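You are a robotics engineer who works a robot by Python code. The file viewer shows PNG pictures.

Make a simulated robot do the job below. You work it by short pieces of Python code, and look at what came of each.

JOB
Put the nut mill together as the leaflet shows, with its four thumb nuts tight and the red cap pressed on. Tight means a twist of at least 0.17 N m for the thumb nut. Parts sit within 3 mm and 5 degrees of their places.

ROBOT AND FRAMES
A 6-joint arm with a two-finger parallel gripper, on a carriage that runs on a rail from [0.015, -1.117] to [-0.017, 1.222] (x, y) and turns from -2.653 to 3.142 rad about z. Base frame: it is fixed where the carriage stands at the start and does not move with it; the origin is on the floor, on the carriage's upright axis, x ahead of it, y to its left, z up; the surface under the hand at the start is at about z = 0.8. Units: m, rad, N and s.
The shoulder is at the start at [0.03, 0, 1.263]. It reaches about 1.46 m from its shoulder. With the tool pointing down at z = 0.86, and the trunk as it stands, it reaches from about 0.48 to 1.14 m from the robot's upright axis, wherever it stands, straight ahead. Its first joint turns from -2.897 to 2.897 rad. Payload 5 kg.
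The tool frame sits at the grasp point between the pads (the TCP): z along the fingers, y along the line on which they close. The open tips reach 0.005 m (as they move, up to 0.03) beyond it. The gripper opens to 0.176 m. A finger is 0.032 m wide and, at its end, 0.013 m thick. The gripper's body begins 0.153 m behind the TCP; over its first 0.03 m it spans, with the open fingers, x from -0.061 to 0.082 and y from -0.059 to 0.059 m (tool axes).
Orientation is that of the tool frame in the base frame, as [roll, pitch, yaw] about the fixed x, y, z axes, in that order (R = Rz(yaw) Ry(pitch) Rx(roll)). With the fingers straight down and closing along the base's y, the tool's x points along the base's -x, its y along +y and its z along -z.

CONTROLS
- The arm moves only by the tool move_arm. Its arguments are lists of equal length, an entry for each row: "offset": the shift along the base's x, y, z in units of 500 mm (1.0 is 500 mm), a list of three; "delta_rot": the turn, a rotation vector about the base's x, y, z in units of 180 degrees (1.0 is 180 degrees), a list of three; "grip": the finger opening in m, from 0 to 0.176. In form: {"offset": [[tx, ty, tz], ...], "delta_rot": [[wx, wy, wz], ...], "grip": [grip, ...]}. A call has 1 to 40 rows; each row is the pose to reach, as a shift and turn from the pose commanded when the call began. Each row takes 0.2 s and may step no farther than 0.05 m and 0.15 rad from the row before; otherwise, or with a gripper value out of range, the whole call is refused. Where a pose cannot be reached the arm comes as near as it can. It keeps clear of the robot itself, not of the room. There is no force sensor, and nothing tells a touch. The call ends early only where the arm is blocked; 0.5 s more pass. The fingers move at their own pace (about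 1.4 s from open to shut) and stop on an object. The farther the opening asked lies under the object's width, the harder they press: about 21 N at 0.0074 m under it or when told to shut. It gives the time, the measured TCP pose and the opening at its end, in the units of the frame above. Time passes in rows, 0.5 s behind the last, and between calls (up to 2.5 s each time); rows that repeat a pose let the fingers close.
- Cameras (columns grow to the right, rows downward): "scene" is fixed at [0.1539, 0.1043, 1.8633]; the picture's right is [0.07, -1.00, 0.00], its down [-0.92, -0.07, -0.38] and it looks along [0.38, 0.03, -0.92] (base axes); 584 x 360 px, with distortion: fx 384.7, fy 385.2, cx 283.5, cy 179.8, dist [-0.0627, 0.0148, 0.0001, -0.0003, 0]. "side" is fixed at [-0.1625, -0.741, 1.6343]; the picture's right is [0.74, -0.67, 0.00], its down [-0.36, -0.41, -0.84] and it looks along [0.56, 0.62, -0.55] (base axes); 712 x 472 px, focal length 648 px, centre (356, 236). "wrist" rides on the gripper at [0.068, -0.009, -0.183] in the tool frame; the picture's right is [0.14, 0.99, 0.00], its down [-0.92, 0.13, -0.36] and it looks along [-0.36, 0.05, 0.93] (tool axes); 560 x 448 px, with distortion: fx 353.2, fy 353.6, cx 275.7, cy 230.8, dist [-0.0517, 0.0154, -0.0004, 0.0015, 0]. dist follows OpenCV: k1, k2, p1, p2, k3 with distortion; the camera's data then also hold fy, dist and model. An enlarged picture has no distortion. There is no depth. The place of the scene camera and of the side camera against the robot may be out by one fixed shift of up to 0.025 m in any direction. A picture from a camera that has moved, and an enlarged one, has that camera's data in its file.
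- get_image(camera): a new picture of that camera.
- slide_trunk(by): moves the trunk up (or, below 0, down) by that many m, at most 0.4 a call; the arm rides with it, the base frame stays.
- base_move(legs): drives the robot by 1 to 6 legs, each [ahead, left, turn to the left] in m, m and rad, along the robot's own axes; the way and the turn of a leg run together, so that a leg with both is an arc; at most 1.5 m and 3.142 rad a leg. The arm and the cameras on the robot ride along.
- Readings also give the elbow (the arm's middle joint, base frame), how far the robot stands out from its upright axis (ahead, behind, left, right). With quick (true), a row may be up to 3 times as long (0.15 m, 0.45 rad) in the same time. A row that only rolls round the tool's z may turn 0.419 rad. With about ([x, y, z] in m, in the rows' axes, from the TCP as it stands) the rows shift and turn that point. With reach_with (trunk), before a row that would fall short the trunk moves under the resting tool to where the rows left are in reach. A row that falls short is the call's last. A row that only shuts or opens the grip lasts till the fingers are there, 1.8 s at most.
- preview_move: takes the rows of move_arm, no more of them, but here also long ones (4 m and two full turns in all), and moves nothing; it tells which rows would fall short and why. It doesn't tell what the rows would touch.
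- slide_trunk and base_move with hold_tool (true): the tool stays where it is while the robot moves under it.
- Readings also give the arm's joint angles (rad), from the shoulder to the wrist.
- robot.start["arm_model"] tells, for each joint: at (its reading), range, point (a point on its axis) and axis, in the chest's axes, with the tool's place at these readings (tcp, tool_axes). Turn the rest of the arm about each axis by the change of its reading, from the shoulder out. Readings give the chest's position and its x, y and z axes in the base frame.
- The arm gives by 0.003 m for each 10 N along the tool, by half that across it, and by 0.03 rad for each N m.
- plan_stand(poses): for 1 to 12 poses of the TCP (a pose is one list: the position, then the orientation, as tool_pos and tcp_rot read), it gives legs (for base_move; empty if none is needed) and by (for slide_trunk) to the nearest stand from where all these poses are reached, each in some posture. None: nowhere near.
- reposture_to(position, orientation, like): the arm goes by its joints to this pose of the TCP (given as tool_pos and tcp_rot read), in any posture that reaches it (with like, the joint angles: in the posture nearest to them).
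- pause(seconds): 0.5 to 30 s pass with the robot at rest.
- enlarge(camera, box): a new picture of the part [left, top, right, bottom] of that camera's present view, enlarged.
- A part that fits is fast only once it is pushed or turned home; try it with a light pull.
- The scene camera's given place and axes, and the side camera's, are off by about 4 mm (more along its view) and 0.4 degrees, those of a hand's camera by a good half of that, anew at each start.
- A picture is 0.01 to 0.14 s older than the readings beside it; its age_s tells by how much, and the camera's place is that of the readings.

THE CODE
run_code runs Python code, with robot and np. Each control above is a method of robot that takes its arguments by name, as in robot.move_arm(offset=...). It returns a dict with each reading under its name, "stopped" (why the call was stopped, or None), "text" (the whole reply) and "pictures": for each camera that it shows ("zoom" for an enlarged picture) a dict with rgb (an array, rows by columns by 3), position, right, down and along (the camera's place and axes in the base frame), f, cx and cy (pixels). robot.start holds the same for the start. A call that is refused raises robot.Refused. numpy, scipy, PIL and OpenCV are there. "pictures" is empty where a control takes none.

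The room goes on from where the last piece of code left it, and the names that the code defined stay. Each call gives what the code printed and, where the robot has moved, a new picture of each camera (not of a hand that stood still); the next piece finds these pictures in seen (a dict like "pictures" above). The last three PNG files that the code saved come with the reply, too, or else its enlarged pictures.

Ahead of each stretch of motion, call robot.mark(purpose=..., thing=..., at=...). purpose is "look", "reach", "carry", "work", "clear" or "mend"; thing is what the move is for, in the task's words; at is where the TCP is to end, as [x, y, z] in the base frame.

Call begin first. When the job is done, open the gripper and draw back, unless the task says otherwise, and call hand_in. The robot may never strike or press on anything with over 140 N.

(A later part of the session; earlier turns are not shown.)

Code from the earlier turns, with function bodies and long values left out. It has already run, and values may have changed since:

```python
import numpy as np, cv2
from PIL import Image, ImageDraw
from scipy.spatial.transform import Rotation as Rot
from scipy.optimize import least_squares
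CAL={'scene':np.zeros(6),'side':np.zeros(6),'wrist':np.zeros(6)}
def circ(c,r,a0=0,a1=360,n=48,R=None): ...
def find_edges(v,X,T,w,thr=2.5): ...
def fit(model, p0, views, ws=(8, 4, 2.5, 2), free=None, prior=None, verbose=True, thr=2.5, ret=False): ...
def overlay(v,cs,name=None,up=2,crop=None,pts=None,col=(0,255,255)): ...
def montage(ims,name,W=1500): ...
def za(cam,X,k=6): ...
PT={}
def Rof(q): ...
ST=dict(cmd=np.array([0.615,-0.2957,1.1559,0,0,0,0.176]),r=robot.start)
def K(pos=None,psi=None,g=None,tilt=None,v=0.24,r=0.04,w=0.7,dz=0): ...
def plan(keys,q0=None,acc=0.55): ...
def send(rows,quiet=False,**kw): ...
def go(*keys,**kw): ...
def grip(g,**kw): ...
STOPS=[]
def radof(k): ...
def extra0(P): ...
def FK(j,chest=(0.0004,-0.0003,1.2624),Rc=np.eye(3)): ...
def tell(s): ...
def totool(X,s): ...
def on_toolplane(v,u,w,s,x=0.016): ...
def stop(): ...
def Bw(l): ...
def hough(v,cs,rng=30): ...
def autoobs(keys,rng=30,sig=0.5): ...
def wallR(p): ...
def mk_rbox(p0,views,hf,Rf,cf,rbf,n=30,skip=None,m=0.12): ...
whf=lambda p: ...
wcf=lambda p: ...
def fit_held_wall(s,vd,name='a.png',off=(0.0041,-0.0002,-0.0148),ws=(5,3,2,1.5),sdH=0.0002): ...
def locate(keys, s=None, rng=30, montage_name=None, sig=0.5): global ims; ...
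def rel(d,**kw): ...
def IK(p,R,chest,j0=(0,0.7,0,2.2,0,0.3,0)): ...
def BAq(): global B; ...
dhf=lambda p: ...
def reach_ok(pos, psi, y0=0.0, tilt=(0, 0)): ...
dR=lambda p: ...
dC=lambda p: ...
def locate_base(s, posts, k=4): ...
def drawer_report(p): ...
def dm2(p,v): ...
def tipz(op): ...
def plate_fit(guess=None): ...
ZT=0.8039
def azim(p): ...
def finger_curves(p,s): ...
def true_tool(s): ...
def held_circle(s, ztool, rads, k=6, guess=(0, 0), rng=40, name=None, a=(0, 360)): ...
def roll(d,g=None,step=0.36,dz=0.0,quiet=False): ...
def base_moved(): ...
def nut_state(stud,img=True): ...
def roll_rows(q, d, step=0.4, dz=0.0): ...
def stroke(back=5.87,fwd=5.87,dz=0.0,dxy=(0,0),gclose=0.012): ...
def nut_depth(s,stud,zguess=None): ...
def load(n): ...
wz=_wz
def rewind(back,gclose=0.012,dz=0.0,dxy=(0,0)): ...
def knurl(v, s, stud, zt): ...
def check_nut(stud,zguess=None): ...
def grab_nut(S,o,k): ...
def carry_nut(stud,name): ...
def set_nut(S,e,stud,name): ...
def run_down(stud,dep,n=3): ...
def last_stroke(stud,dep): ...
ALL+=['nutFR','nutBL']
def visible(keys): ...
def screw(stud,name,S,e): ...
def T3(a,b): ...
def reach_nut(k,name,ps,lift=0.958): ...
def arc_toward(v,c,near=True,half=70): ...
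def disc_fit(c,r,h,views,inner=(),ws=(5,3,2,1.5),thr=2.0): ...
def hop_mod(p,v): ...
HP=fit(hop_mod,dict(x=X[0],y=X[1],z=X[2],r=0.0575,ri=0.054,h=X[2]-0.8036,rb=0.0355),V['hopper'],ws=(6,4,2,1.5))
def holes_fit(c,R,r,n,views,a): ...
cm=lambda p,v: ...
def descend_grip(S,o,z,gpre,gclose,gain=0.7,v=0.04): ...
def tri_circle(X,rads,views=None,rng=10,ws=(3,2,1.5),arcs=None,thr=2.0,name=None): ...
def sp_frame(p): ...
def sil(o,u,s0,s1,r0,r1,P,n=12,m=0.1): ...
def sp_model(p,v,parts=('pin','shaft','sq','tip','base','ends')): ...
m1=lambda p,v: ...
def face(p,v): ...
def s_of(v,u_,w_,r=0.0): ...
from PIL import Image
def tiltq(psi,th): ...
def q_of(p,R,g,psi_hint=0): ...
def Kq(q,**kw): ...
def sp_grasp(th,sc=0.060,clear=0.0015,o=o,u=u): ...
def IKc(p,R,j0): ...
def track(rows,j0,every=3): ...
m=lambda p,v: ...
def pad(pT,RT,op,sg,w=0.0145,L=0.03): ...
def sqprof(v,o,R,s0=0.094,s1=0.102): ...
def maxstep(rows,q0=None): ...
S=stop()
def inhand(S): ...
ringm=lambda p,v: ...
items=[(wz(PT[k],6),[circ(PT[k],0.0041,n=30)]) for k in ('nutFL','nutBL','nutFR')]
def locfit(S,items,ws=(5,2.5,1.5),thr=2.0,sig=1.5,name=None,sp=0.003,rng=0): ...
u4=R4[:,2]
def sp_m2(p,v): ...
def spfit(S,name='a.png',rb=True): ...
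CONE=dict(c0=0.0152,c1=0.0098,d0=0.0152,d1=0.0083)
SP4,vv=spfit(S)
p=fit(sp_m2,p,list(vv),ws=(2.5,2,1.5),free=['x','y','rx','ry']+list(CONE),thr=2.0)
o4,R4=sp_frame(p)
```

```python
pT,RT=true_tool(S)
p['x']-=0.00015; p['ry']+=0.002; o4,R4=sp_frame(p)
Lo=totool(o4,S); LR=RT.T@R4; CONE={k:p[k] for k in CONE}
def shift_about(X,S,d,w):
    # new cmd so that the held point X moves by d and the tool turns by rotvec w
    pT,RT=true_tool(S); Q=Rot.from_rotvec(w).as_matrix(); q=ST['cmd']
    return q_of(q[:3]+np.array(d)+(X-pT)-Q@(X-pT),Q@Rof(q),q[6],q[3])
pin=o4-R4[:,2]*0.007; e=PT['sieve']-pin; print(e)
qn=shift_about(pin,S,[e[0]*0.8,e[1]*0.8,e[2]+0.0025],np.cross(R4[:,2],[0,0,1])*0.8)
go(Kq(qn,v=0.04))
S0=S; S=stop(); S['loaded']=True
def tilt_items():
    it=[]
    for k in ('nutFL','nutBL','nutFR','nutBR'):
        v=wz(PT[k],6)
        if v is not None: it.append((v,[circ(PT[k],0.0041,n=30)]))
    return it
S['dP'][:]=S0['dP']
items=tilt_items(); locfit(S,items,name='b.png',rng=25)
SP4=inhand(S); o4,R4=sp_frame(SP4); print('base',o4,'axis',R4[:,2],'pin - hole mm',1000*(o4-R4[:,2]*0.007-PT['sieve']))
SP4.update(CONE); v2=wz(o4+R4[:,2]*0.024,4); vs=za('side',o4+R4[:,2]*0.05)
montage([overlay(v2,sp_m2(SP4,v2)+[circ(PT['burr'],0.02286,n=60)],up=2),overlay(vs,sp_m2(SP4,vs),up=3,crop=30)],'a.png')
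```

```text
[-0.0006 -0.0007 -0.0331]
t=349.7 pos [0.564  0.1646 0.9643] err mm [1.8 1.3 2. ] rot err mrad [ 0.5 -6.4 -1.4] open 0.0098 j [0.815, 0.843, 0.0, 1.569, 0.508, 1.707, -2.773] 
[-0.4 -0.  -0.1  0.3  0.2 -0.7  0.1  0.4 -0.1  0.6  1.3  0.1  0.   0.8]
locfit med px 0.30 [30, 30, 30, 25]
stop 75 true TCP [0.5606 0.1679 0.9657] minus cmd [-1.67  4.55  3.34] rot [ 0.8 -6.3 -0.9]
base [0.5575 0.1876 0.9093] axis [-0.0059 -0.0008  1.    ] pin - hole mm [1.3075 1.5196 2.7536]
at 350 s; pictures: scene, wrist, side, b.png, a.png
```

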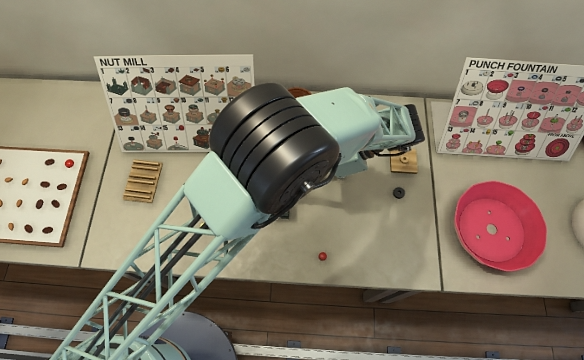

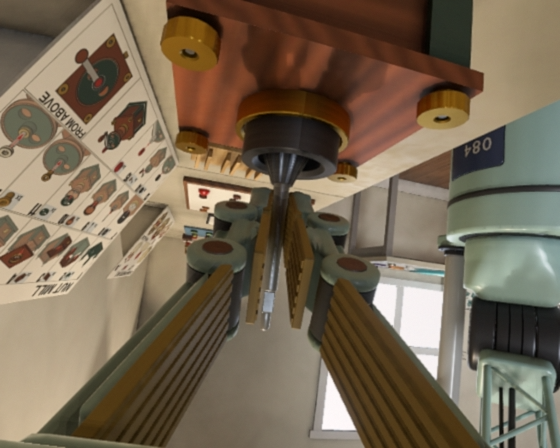

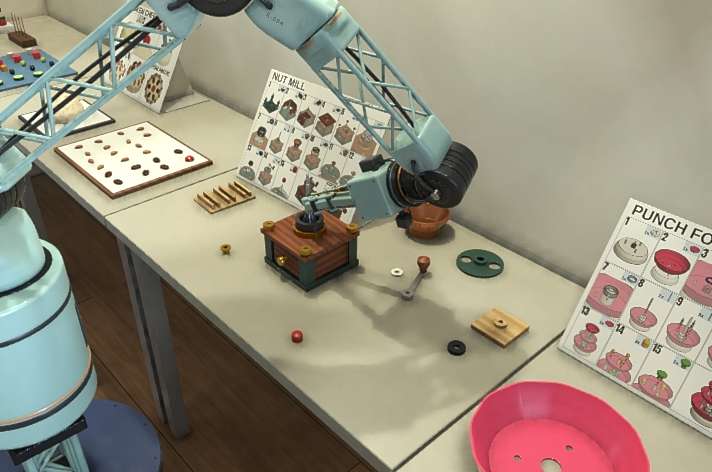

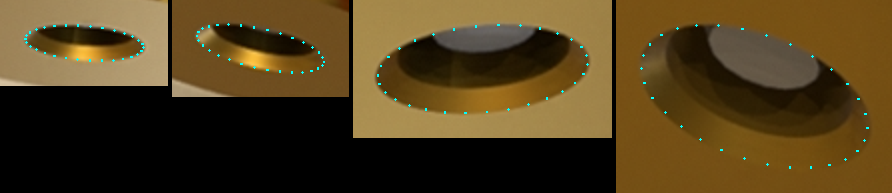

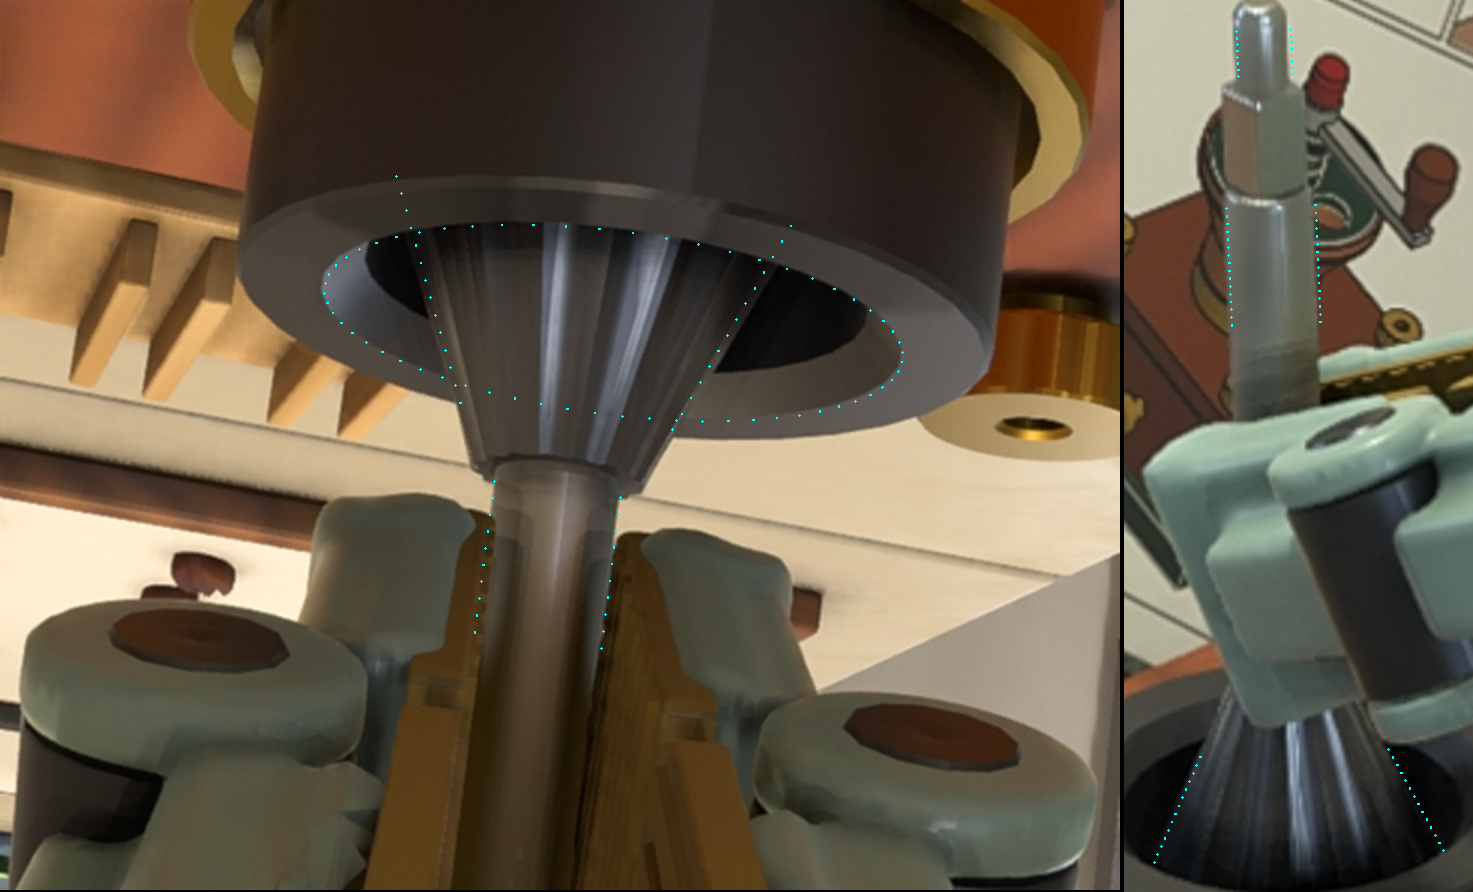

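```python
go(rel([-0.0010,-0.0013,-0.001],v=0.01,r=0.0005),rel([-0.0010,-0.0013,-0.0092],v=0.015))
S0=S; S=stop(); S['loaded']=True; S['dP'][:]=S0['dP']
items=tilt_items(); locfit(S,items,name='b.png',rng=25)
SP4=inhand(S); o4,R4=sp_frame(SP4); print('base',o4,'axis',R4[:,2],'pin - hole mm',1000*(o4-R4[:,2]*0.007-PT['sieve']))
SP4.update(CONE); v2=wz(o4+R4[:,2]*0.024,4); v1=wz(o4+R4[:,2]*0.098,6); vs=za('side',o4+R4[:,2]*0.05)
montage([overlay(v2,sp_m2(SP4,v2)+[circ(PT['burr'],0.02286,n=60)],up=2),overlay(vs,sp_m2(SP4,vs),up=3,crop=30),overlay(v1,sp_m2(SP4,v1),up=1)],'a.png')
```

```text
t=351.1 pos [0.5605 0.1625 0.9535] err mm [-0.7  0.5  0.4] rot err mrad [ 0.5 -6.4 -1.4] open 0.0098 j [0.817, 0.853, 0.0, 1.571, 0.504, 1.696, -2.78] 
[-0.7 -0.4  0.3  0.3  0.3 -0.2 -0.1  0.3 -0.3  1.   1.1 -0.1  0.1  0.4]
locfit med px 0.31 [29, 30, 30, 30]
stop 76 true TCP [0.5595 0.1664 0.9557] minus cmd [-1.74  4.32  2.63] rot [-0.1 -5.6 -0.5]
base [0.5564 0.186  0.8994] axis [-0.0052  0.0001  1.    ] pin - hole mm [ 0.1855 -0.0715 -7.1767]
at 351 s; pictures: scene, wrist, side, b.png, a.png
```

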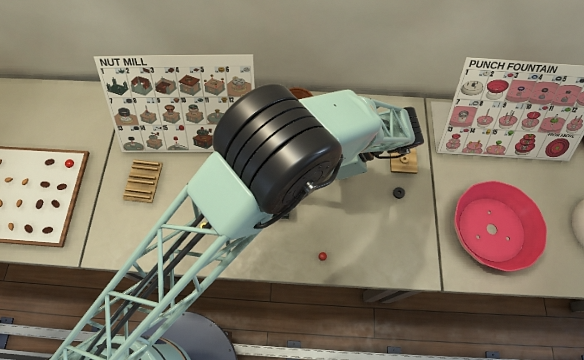

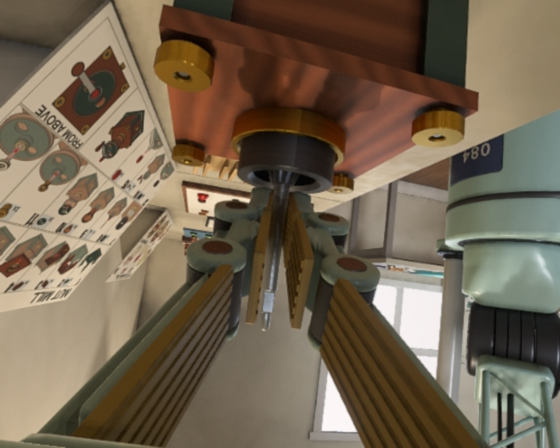

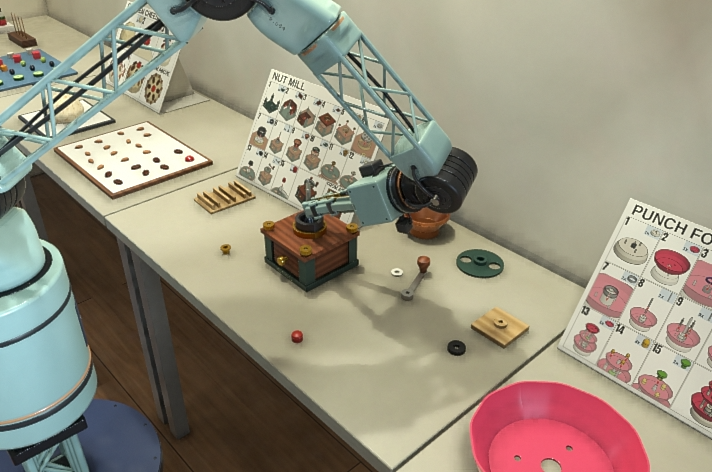

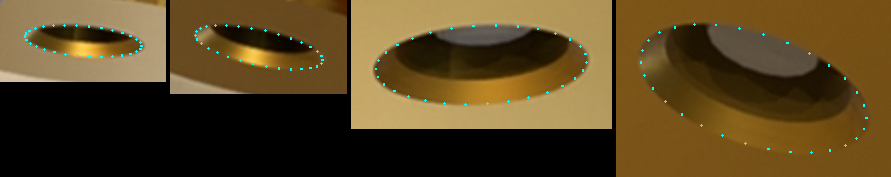

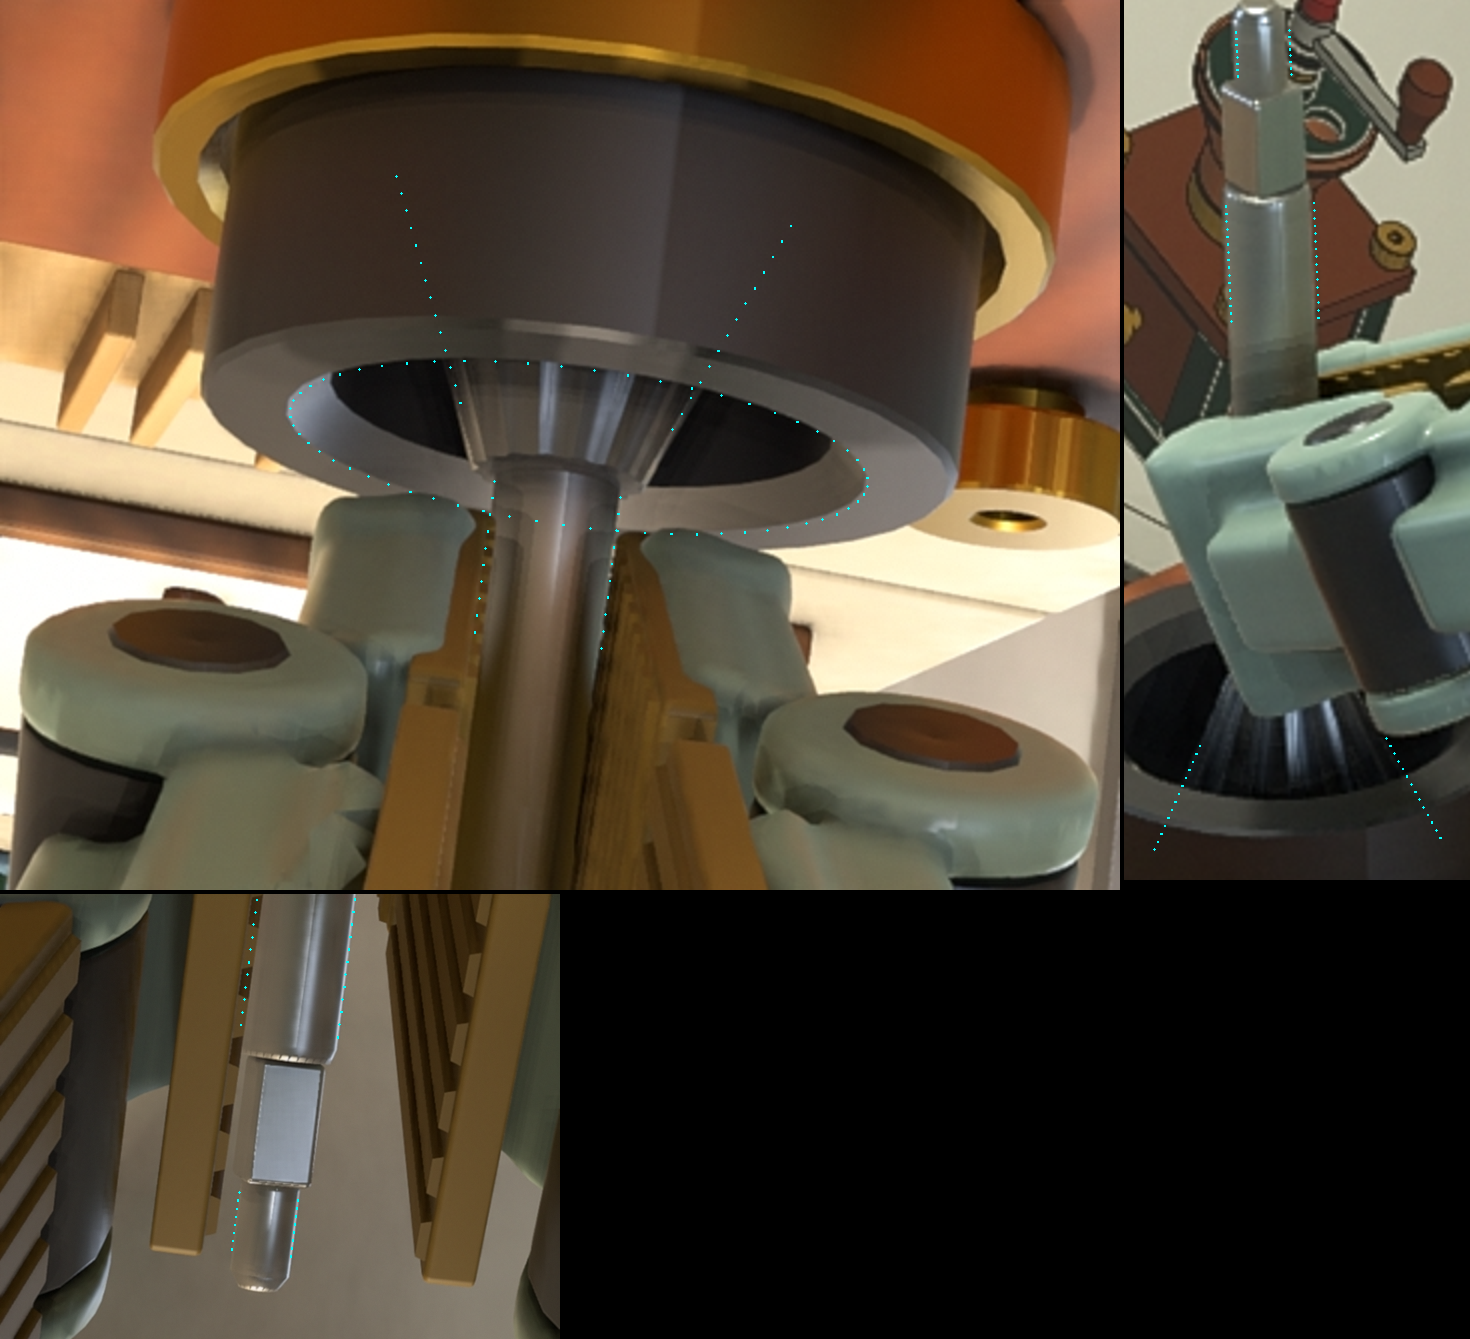

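```python
robot.mark(purpose='clear',thing='spindle',at=[float(x) for x in ST['cmd'][:3]])
grip(0.036)
def handpts(q):
    op=q[6]; t=tipz(op); P=[]
    for sy in (1,-1):
        for sx in (1,0,-1):
            P+=[(sx*0.016,sy*op/2,t),(sx*0.016,sy*(op/2+0.015),t),(sx*0.016,sy*op/2,t-0.04),(sx*0.02,sy*(op/2+0.031),t-0.03),(sx*0.02,sy*(op/2+0.031),t-0.06),(sx*0.02,sy*(op/2+0.031),t-0.10)]
        P+=[(-0.061,sy*0.059,-0.153),(0.061,sy*0.059,-0.153),(-0.061,sy*0.059,-0.24),(0.061,sy*0.059,-0.24),(0.095,sy*0.025,-0.17),(-0.095,sy*0.025,-0.17),(0.095,sy*0.025,-0.22),(-0.095,sy*0.025,-0.22)]
    return q[:3]+np.array(P)@Rof(q).T
def clearance(rows,top=1.016):
    out=dict(wall=9,leaf=9,spindle=9,table=9)
    for q in rows:
        P=handpts(q); out['wall']=min(out['wall'],0.926-P[:,0].max()); out['table']=min(out['table'],P[:,2].min()-ZT)
        k=(P[:,2]<1.08)&(P[:,0]>0.68+(P[:,2]-0.8)*0.555)
        if k.any(): out['leaf']=min(out['leaf'],0.225-P[k,1].max())
        d=np.hypot(np.hypot(P[:,0]-0.556,P[:,1]-0.186),np.clip(P[:,2]-top,0,9)); out['spindle']=min(out['spindle'],d.min())
    return {k:round(x*1000) for k,x in out.items()}
HC=np.array([HP['x'],HP['y'],HP['z']])
psh=0.6; th=-np.radians(10)
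qh=np.r_[HC,psh,tiltq(psh,th),0.135]; Rh=Rof(qh); print(tipz(0.113),tipz(0.135))
qh[:3]=HC-[0,0,0.004]-Rh@[0,0,0.004]
qp=qh.copy(); qp[2]+=0.034; qp[:3]-=np.array([-0.002,0.0015,0.001])
Rn=Rof(ST['cmd'])
keys=[rel(-Rn[:,2]*0.07,v=0.15,r=0.04,w=0.58),Kq(qp,dz=0.06,r=0.06,w=0.58),Kq(qp,v=0.15,w=0.58)]
rows=plan(keys); print(len(rows),maxstep(rows),clearance(rows[2:]),clearance([qh])); track(rows,ST['r']['joint angles'])
vs=za('side',np.array([0.556,0.186,0.96])); SP4.update(CONE)
overlay(vs,sp_m2(SP4,vs),'a.png',up=2)
```

```text
t=351.6 pos [0.5603 0.1625 0.9537] err mm [-0.9  0.5  0.6] rot err mrad [ 1.6 -1.3  0.4] open 0.036 j [0.817, 0.853, 0.0, 1.571, 0.503, 1.696, -2.777] 
0.018849985056782884 0.01415517715767598
18 (np.float64(0.03161663180397976), 0.10771856559323963) {'wall': 15, 'leaf': 23, 'spindle': 56, 'table': 73} {'wall': 17, 'leaf': 22, 'spindle': 193, 'table': 40}
0 [0.563 0.151 0.959] [ 0.83  0.86  0.    1.54  0.5   1.72 -2.77]
3 [0.601 0.102 0.983] [ 0.83  0.86  0.    1.39  0.48  1.74 -2.59]
6 [0.66  0.105 0.976] [ 0.76  0.81  0.    1.39  0.46  1.56 -2.28]
9 [0.72  0.107 0.968] [ 0.68  0.77  0.    1.39  0.41  1.36 -1.97]
12 [0.779 0.109 0.961] [ 0.6   0.74  0.    1.41  0.33  1.15 -1.63]
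15 [0.837 0.111 0.936] [ 0.51  0.73  0.    1.45  0.21  0.91 -1.26]
17 [0.841 0.111 0.893] [ 0.51  0.77  0.    1.47  0.21  0.83 -1.24]
at 352 s; pictures: scene, wrist, side, a.png
```

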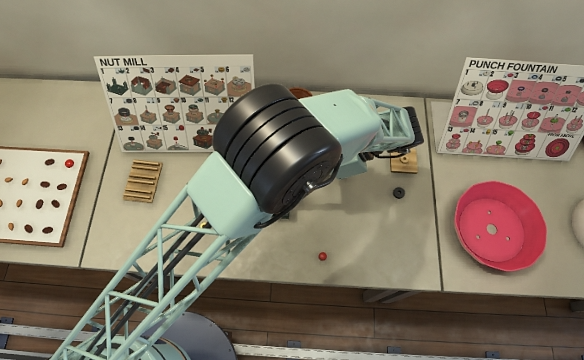

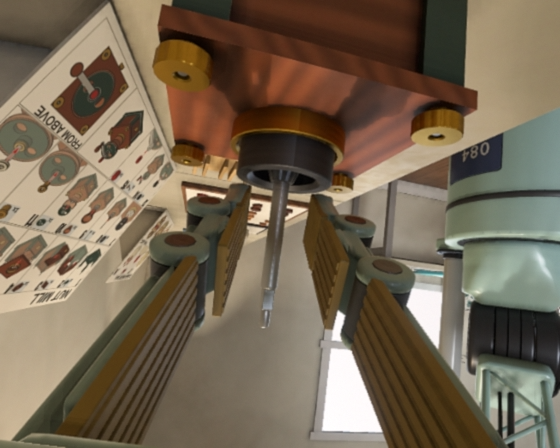

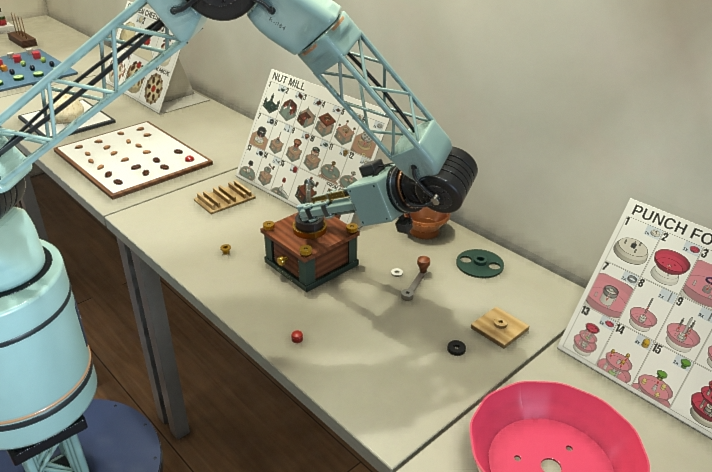

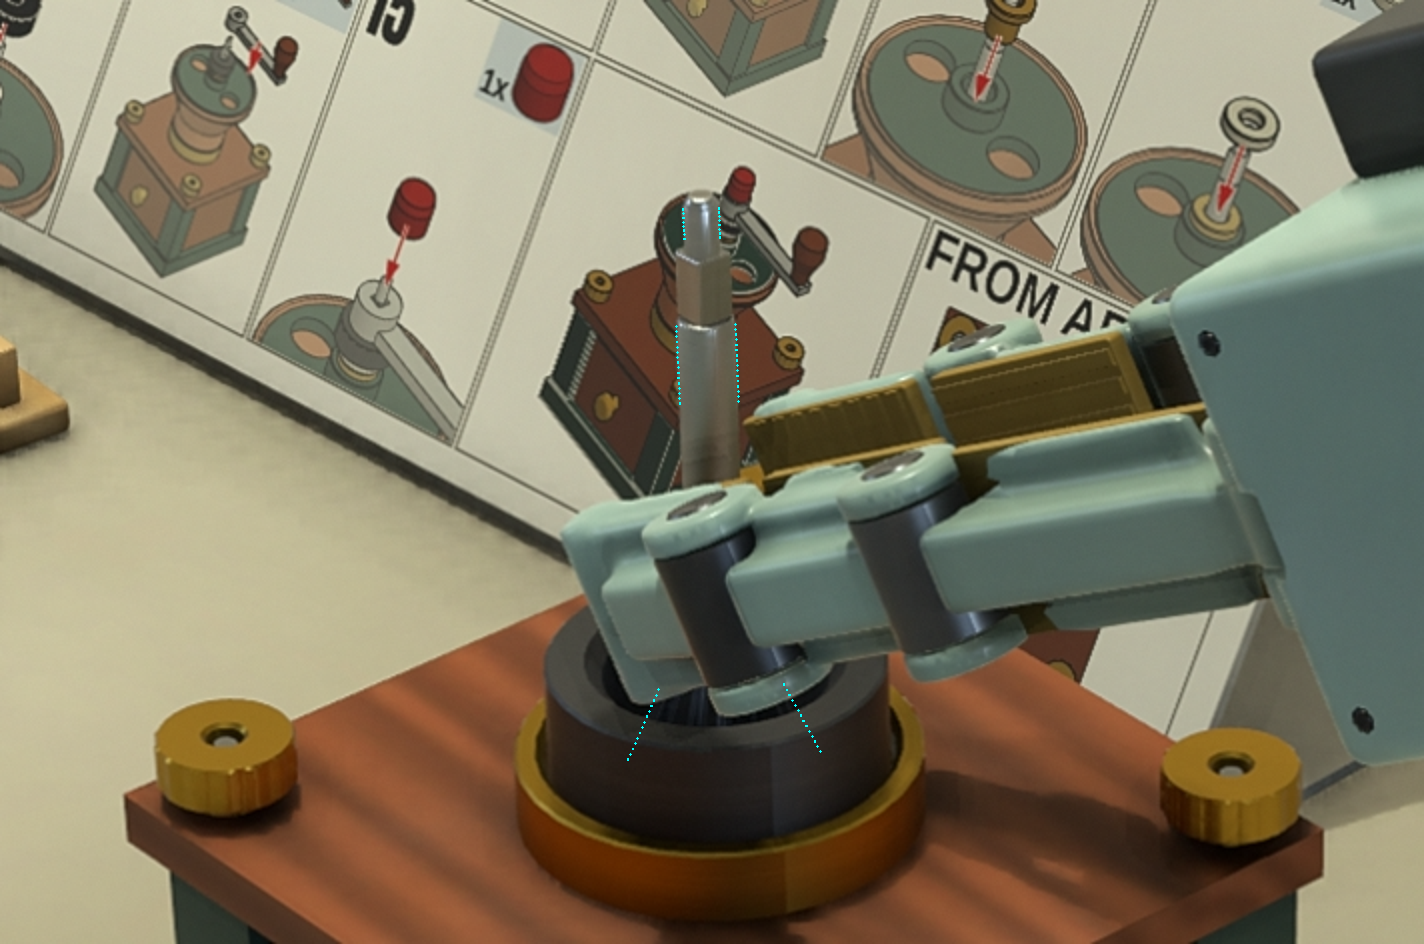

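```python
S=stop(); S['loaded']=True; S['dP'][:]=STOPS[-2]['dP']; locfit(S,tilt_items(),rng=15)
v1=wz(o4+R4[:,2]*0.098,6); v3=wz(o4+R4[:,2]*0.06,6); v2=wz(o4+R4[:,2]*0.03,6)
mm=lambda p,v: sp_m2(p,v)[:4] if v.cam=='side' else sil(*( (sp_frame(p)[0],sp_frame(p)[1][:,2]) ),0.027,0.09,0.005,0.005,v.pose()[0],40,0.01)+sp_m2(p,v)[4:6]
SP5=fit(mm,SP4,[v1,v3,v2,vs],ws=(5,3,2,1.5),free=['x','y','rx','ry'])
o5,R5=sp_frame(SP5); print(o5,R5[:,2],o5+R5[:,2]*0.115)
t,pr,w,f=sqprof(v1,o5,R5); print('view az',np.degrees(np.arctan2(f[1],f[0])),w)
im=Image.new('RGB',(1210,520),'white'); d=ImageDraw.Draw(im)
for k in range(-6,7): d.line([600+k*100,0,600+k*100,520],fill=(200,200,200)); d.text((603+k*100,5),str(k),fill=(0,0,0))
d.line([(600+a*1e5,510-2*b) for a,b in zip(t,pr)],fill=(255,0,0)); montage([im]+[overlay(v,mm(SP5,v),up=1) for v in (v1,v2)],'b.png')
robot.mark(purpose='reach',thing='hopper',at=[float(x) for x in qh[:3]])
send(rows); S=stop(); tell(S)
print(visible(ALL))
```

```text
[-0.8 -0.6 -0.  -0.   0.4 -0.1  0.   0.4 -0.3  1.   1.1 -0.4  0.3  0.3]
locfit med px 0.27 [30, 30, 30, 29]
stop 77 true TCP [0.5592 0.1664 0.9559] minus cmd [-1.99  4.39  2.81] rot [-1.2 -1.7 -0.5]
{'x': 0.55601, 'y': 0.18659, 'rx': 0.00404, 'ry': 0.00486} med|r| 0.20 n=170
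[0.556  0.1866 0.8994] [-0.0003 -0.0039  1.    ] [0.556  0.1861 1.0144]
view az -77.24968713082204 [-0.9753 -0.2207 -0.0012]
t=356.1 pos [0.8423 0.1115 0.8941] err mm [0.9 0.7 0.8] rot err mrad [ 0.3 -1.5 -0.5] open 0.1346 j [0.503, 0.77, 0.0, 1.475, 0.213, 0.827, -1.243] 
stop 78 true TCP [0.8409 0.1119 0.8934] minus cmd [-0.47  1.11  0.17] rot [-0.2 -1.5 -1.3]
[]
at 356 s; pictures: scene, wrist, side, b.png
```

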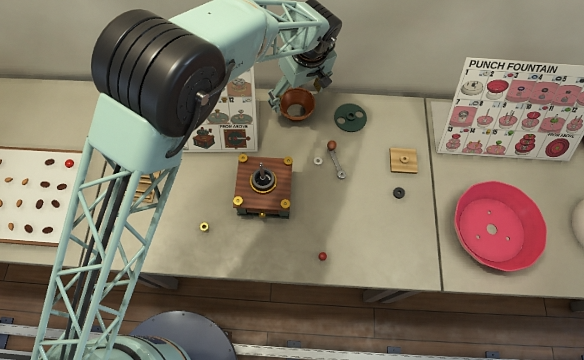

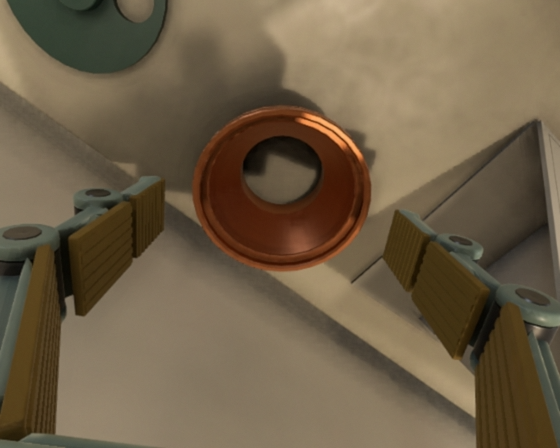

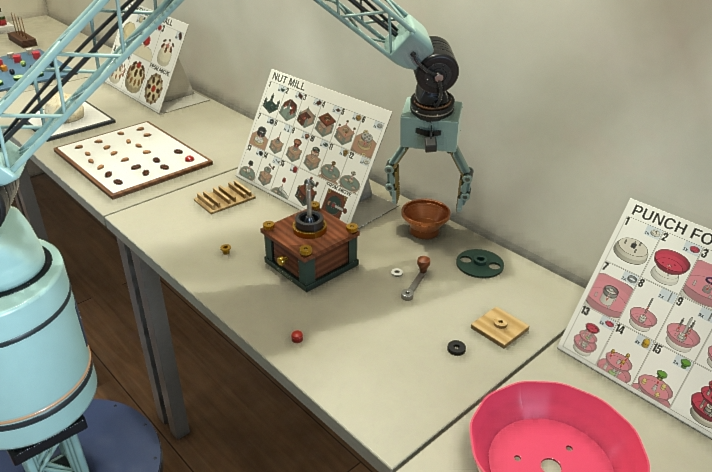

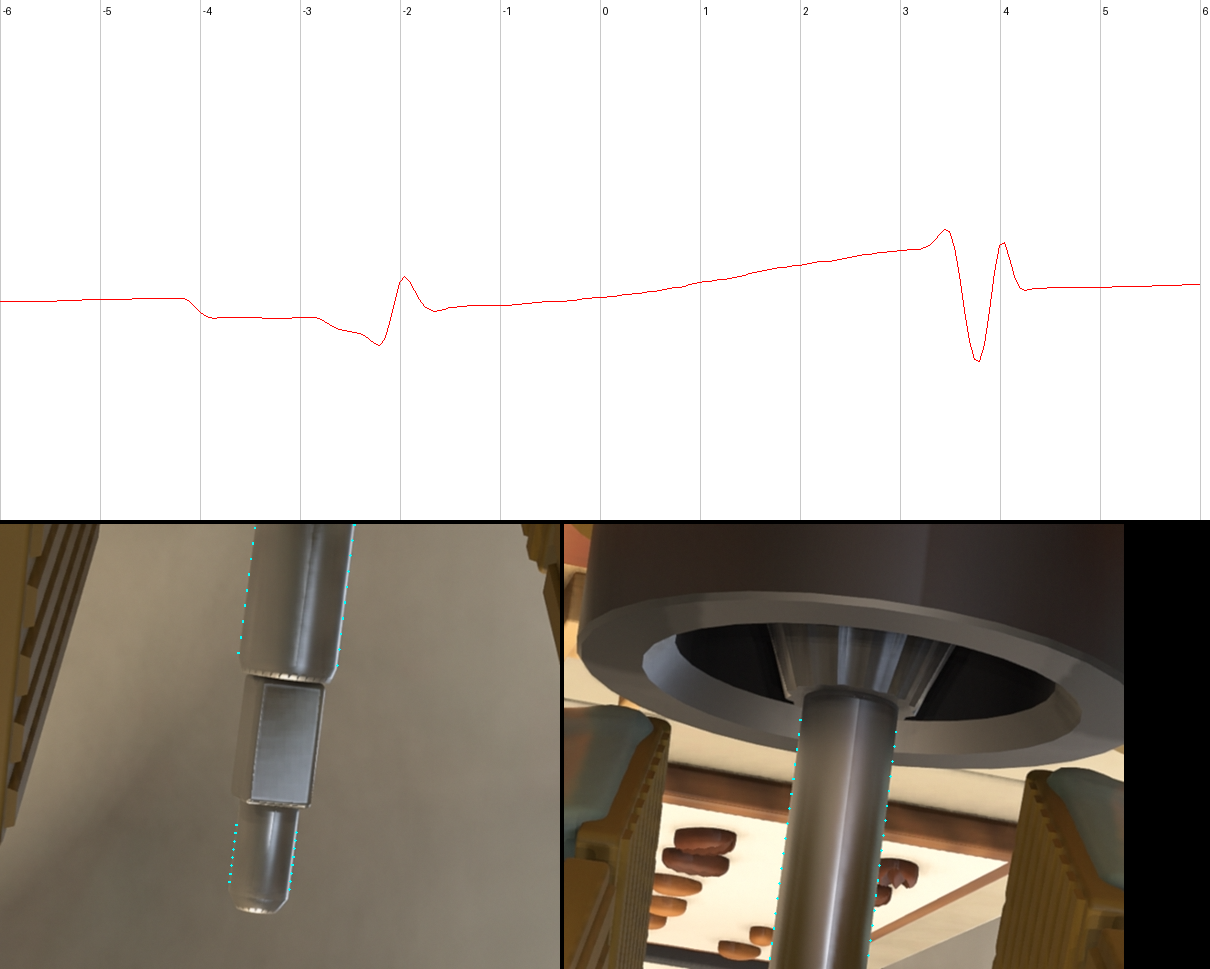

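```python
vh=wz(HC,2)
hm=lambda p,v:[circ([p['x'],p['y'],p['z']],p['r'],n=90),circ([p['x'],p['y'],p['z']],p['ri'],n=90)]
H2=fit(hm,dict(HP),[vh],ws=(5,2.5,1.5),free=['x','y','r','ri'])
overlay(vh,hm(H2,vh)+[circ([H2['x'],H2['y'],ZT],0.031,n=60)],'a.png',up=3,crop=40)
print(totool(np.array([H2['x'],H2['y'],H2['z']]),S))
X,ims=tri_circle(PT['burr'],[0.02286],rng=4); print(X-PT['burr'])
vs=za('side',np.array([0.556,0.186,0.96])); vc=za('scene',np.array([0.556,0.186,0.96]))
ms=lambda p,v: sil(sp_frame(p)[0],sp_frame(p)[1][:,2],0.03,0.09,0.005,0.005,v.pose()[0],30,0.01)+sil(sp_frame(p)[0],sp_frame(p)[1][:,2],0.1055,0.1125,0.003,0.003,v.pose()[0],6)
SP6=fit(ms,SP5,[vs,vc],ws=(2.5,1.5),free=['x','y','rx','ry']); o6,R6=sp_frame(SP6); print(o6,R6[:,2],o6+R6[:,2]*0.115)
montage(ims+[overlay(v,ms(SP6,v)+[circ(o6+R6[:,2]*0.115,0.002,n=8)],up=3,crop=40) for v in (vs,vc)],'b.png')
```

```text
{'x': 0.83997, 'y': 0.11248, 'r': 0.05638, 'ri': 0.05386} med|r| 0.22 n=178
[0.0062 0.0011 0.0325]
tri {'x': 0.55516, 'y': 0.18576, 'z': 0.92375, 'r0': 0.02283} [0. 0.]
[ 0.0001  0.0001 -0.0001]
{'x': 0.55613, 'y': 0.18651, 'rx': 0.00126, 'ry': 0.00498} med|r| 0.15 n=143
[0.5561 0.1865 0.8994] [-0.0002 -0.0011  1.    ] [0.5561 0.1864 1.0144]
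at 356 s; pictures: a.png, b.png
```

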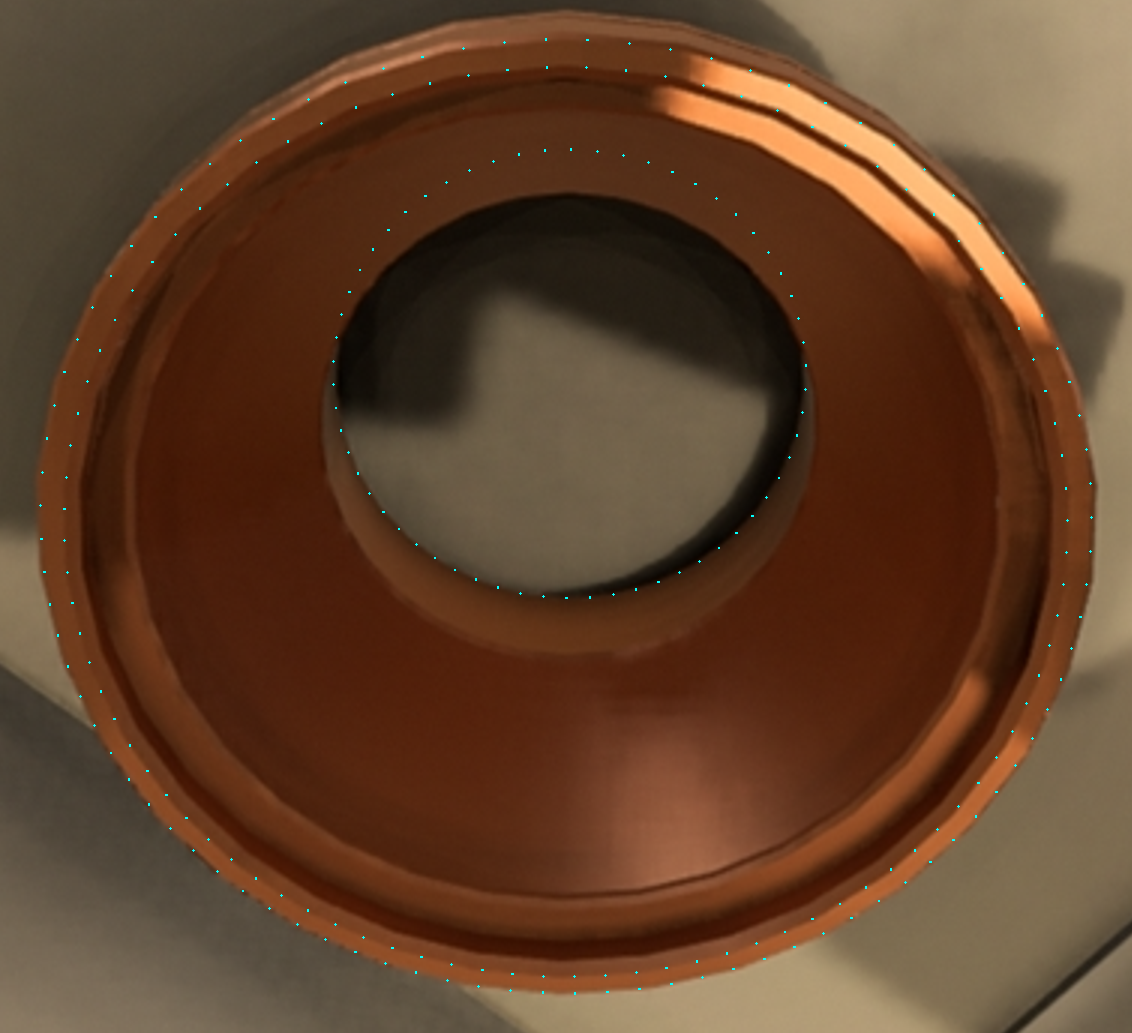

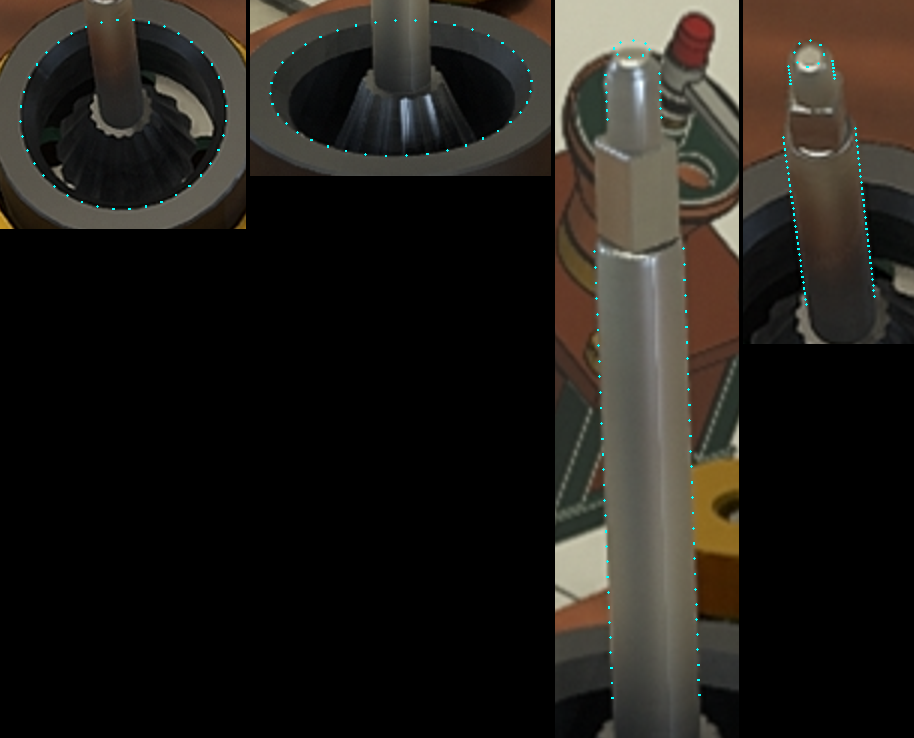

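```python
PT['tip']=np.array([0.5561,0.1864,1.0132])
go(rel([-0.0010,0.0002,-0.032],g=0.125,v=0.06)); grip(0.100)
S=stop(); tell(S); vh=wz(HC,2)
H3=fit(hm,dict(H2),[vh],ws=(6,3,1.5),free=['x','y','z'])
print(totool(np.array([H3['x'],H3['y'],H3['z']]),S))
vs=za('side',HC); vc=za('scene',HC)
H4=fit(hm,dict(HP),[vs,vc],ws=(3,2,1.5),free=['x','y','z'])
montage([overlay(vh,hm(H3,vh),up=2,crop=60),overlay(vs,hm(H4,vs),up=1)],'a.png',W=1800)
```

```text
t=357.3 pos [0.8404 0.1129 0.8633] err mm [0.  1.9 2. ] rot err mrad [ 1.3 -0.9 -0.3] open 0.1247 j [0.503, 0.796, 0.0, 1.496, 0.223, 0.784, -1.258] 
t=358.0 pos [0.8405 0.113  0.8631] err mm [0.1 2.  1.8] rot err mrad [ 0.3 -1.5 -0.5] open 0.1123 j [0.503, 0.796, 0.0, 1.496, 0.223, 0.782, -1.258] 
stop 79 true TCP [0.8387 0.1133 0.8628] minus cmd [-1.71  2.31  1.51] rot [ 0.2 -1.  -0.9]
{'x': 0.84083, 'y': 0.11335, 'z': 0.85735} med|r| 0.78 n=144
[-0.0009 -0.0012  0.0057]
{'x': 0.83948, 'y': 0.11264, 'z': 0.86066} med|r| 0.45 n=294
at 358 s; pictures: scene, wrist, side, a.png
```

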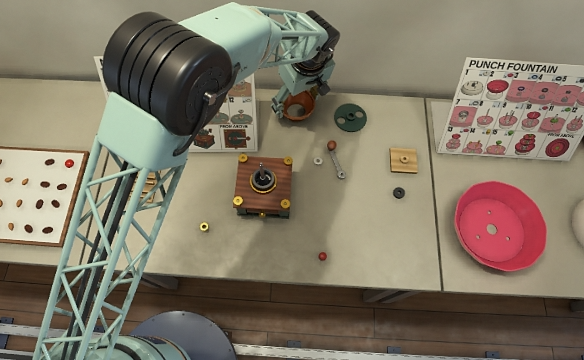

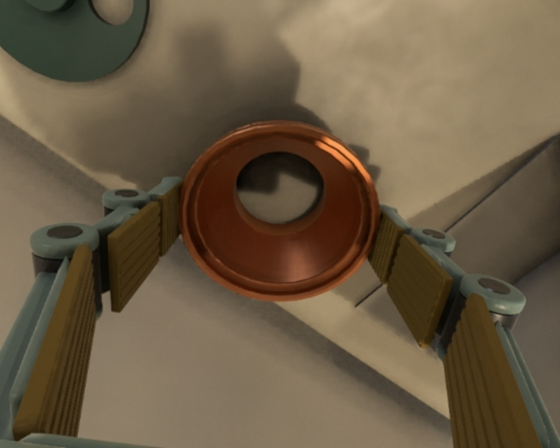

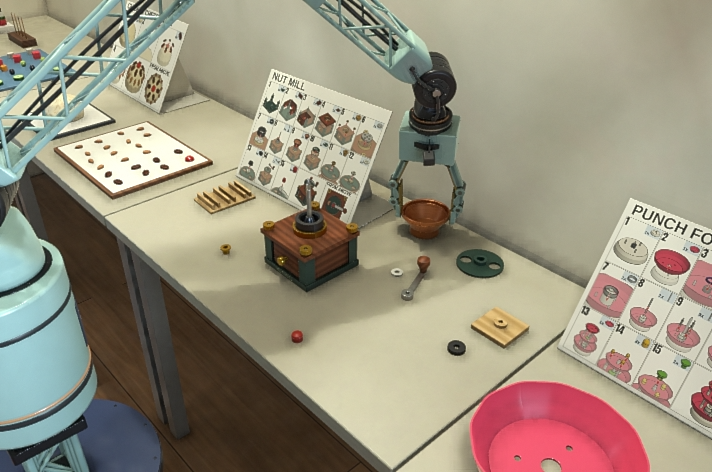

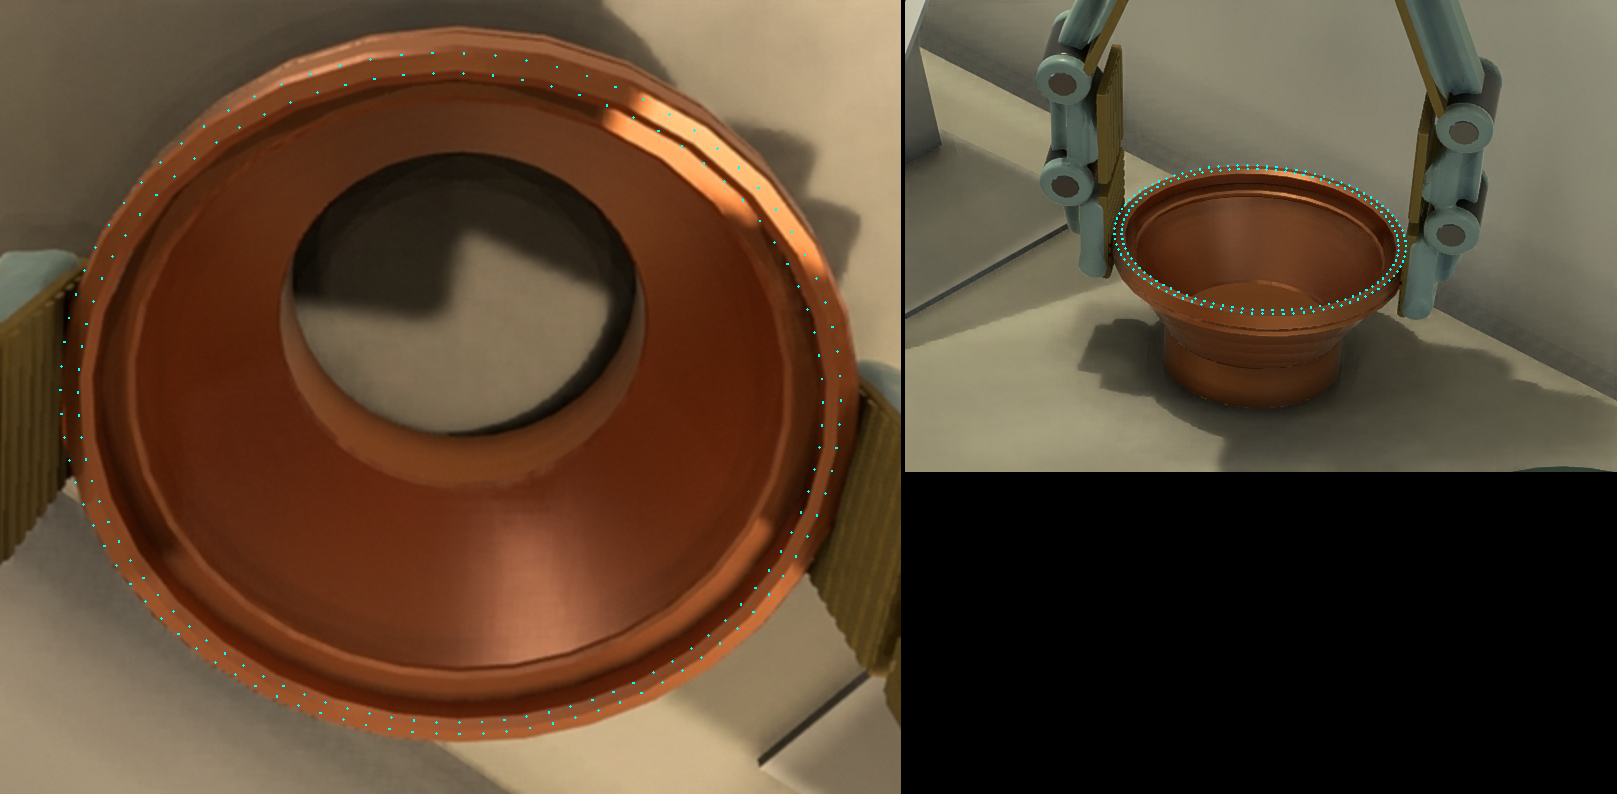

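```python
hm2=lambda p,v:[circ([p['x'],p['y'],p['z']-0.0565],p['rn'],-30,100,n=40),circ([p['x'],p['y'],p['z']-p['hn']],p['rn'],150,280,n=40),circ([p['x'],p['y'],p['z']-p['hl']],p['rl'],-40,110,n=40)]
H5=fit(hm2,dict(x=0.8393,y=0.1131,z=0.8603,rn=0.031,hn=0.0395,hl=0.0065,rl=0.0485),[vh],ws=(5,3,1.5),free=['x','y','rn','hn','rl'])
overlay(vh,hm2(H5,vh),'b.png',up=2,crop=100)
HL=totool(np.array([H5['x'],H5['y'],H5['z']]),S); print(HL)
pT,RT=true_tool(S)
goal=np.array([0.5552,0.1858,0.9239+0.004+0.0565]); tq=goal-RT@HL-np.array([-0.002,0.0015,0.001]); print(tq)
keys=[K(dz=0.03,v=0.1,r=0.02),K(np.array([0.78,0.125,1.05]),r=0.08),K(np.r_[tq[:2],1.105],r=0.02),K(tq,v=0.12)]
rows=plan(keys); print(len(rows),maxstep(rows),clearance(rows))
for q in rows[::2]: print(np.round(q[:3]+RT@HL-[0,0,0.0565],3),end='')
```

```text
{'x': 0.83927, 'y': 0.11374, 'rn': 0.03077, 'hn': 0.03857, 'rl': 0.0469} med|r| 0.20 n=117
[-0.0003  0.      0.0026]
[0.5566 0.1838 0.9859]
17 (np.float64(0.045647184819781854), 1.3540903310895178e-16) {'wall': 19, 'leaf': 33, 'spindle': 48, 'table': 46}
[0.841 0.111 0.814][0.834 0.113 0.851][0.808 0.119 0.92 ][0.753 0.133 0.989][0.67  0.155 1.018][0.584 0.177 1.04 ][0.557 0.184 1.006][0.557 0.184 0.961][0.557 0.184 0.927]
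at 358 s; pictures: b.png
```

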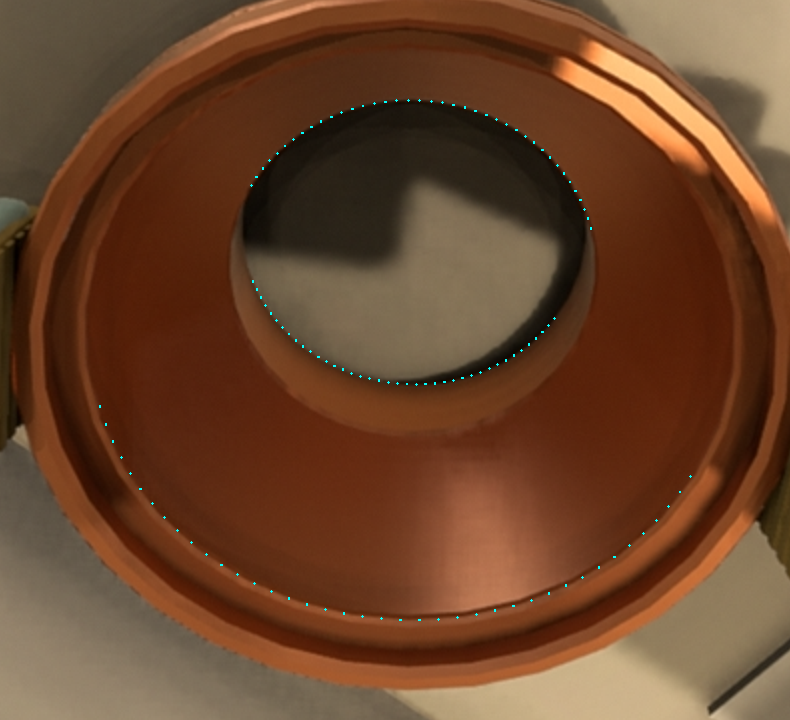

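```python
robot.mark(purpose='carry',thing='hopper',at=[float(tq[0]),float(tq[1]),float(tq[2]-0.022)])
send(rows); S=stop(); S['loaded']=True
print(visible(ALL))
def nut_items(keys):
    it=[]
    for k in keys:
        v=wz(PT[k],6)
        if v is not None: it.append((v,[circ(PT[k],radof(k),n=30)]))
    return it
pT,RT=true_tool(S); c=pT+RT@HL; vh=wz(c-[0,0,0.05],4); vs=za('side',c-[0,0,0.04])
H6=dict(H5,x=c[0],y=c[1],z=c[2])
montage([overlay(vh,hm2(H6,vh)+[circ(PT['burr'],0.02286)],up=2),overlay(vs,[circ(c-[0,0,0.0565],0.0346,140,320),circ(PT['burr'],0.029,140,320)],up=1)],'a.png',W=1900)
```

```text
t=362.0 pos [0.5559 0.1854 0.9869] err mm [-0.7  1.6  1. ] rot err mrad [ 0.3 -1.5 -0.5] open 0.1123 j [0.627, 0.339, 0.0, 2.093, 0.271, 0.667, -1.436] 
['bush', 'washer', 'nutFR', 'nutFL']
at 362 s; pictures: scene, wrist, side, a.png
```

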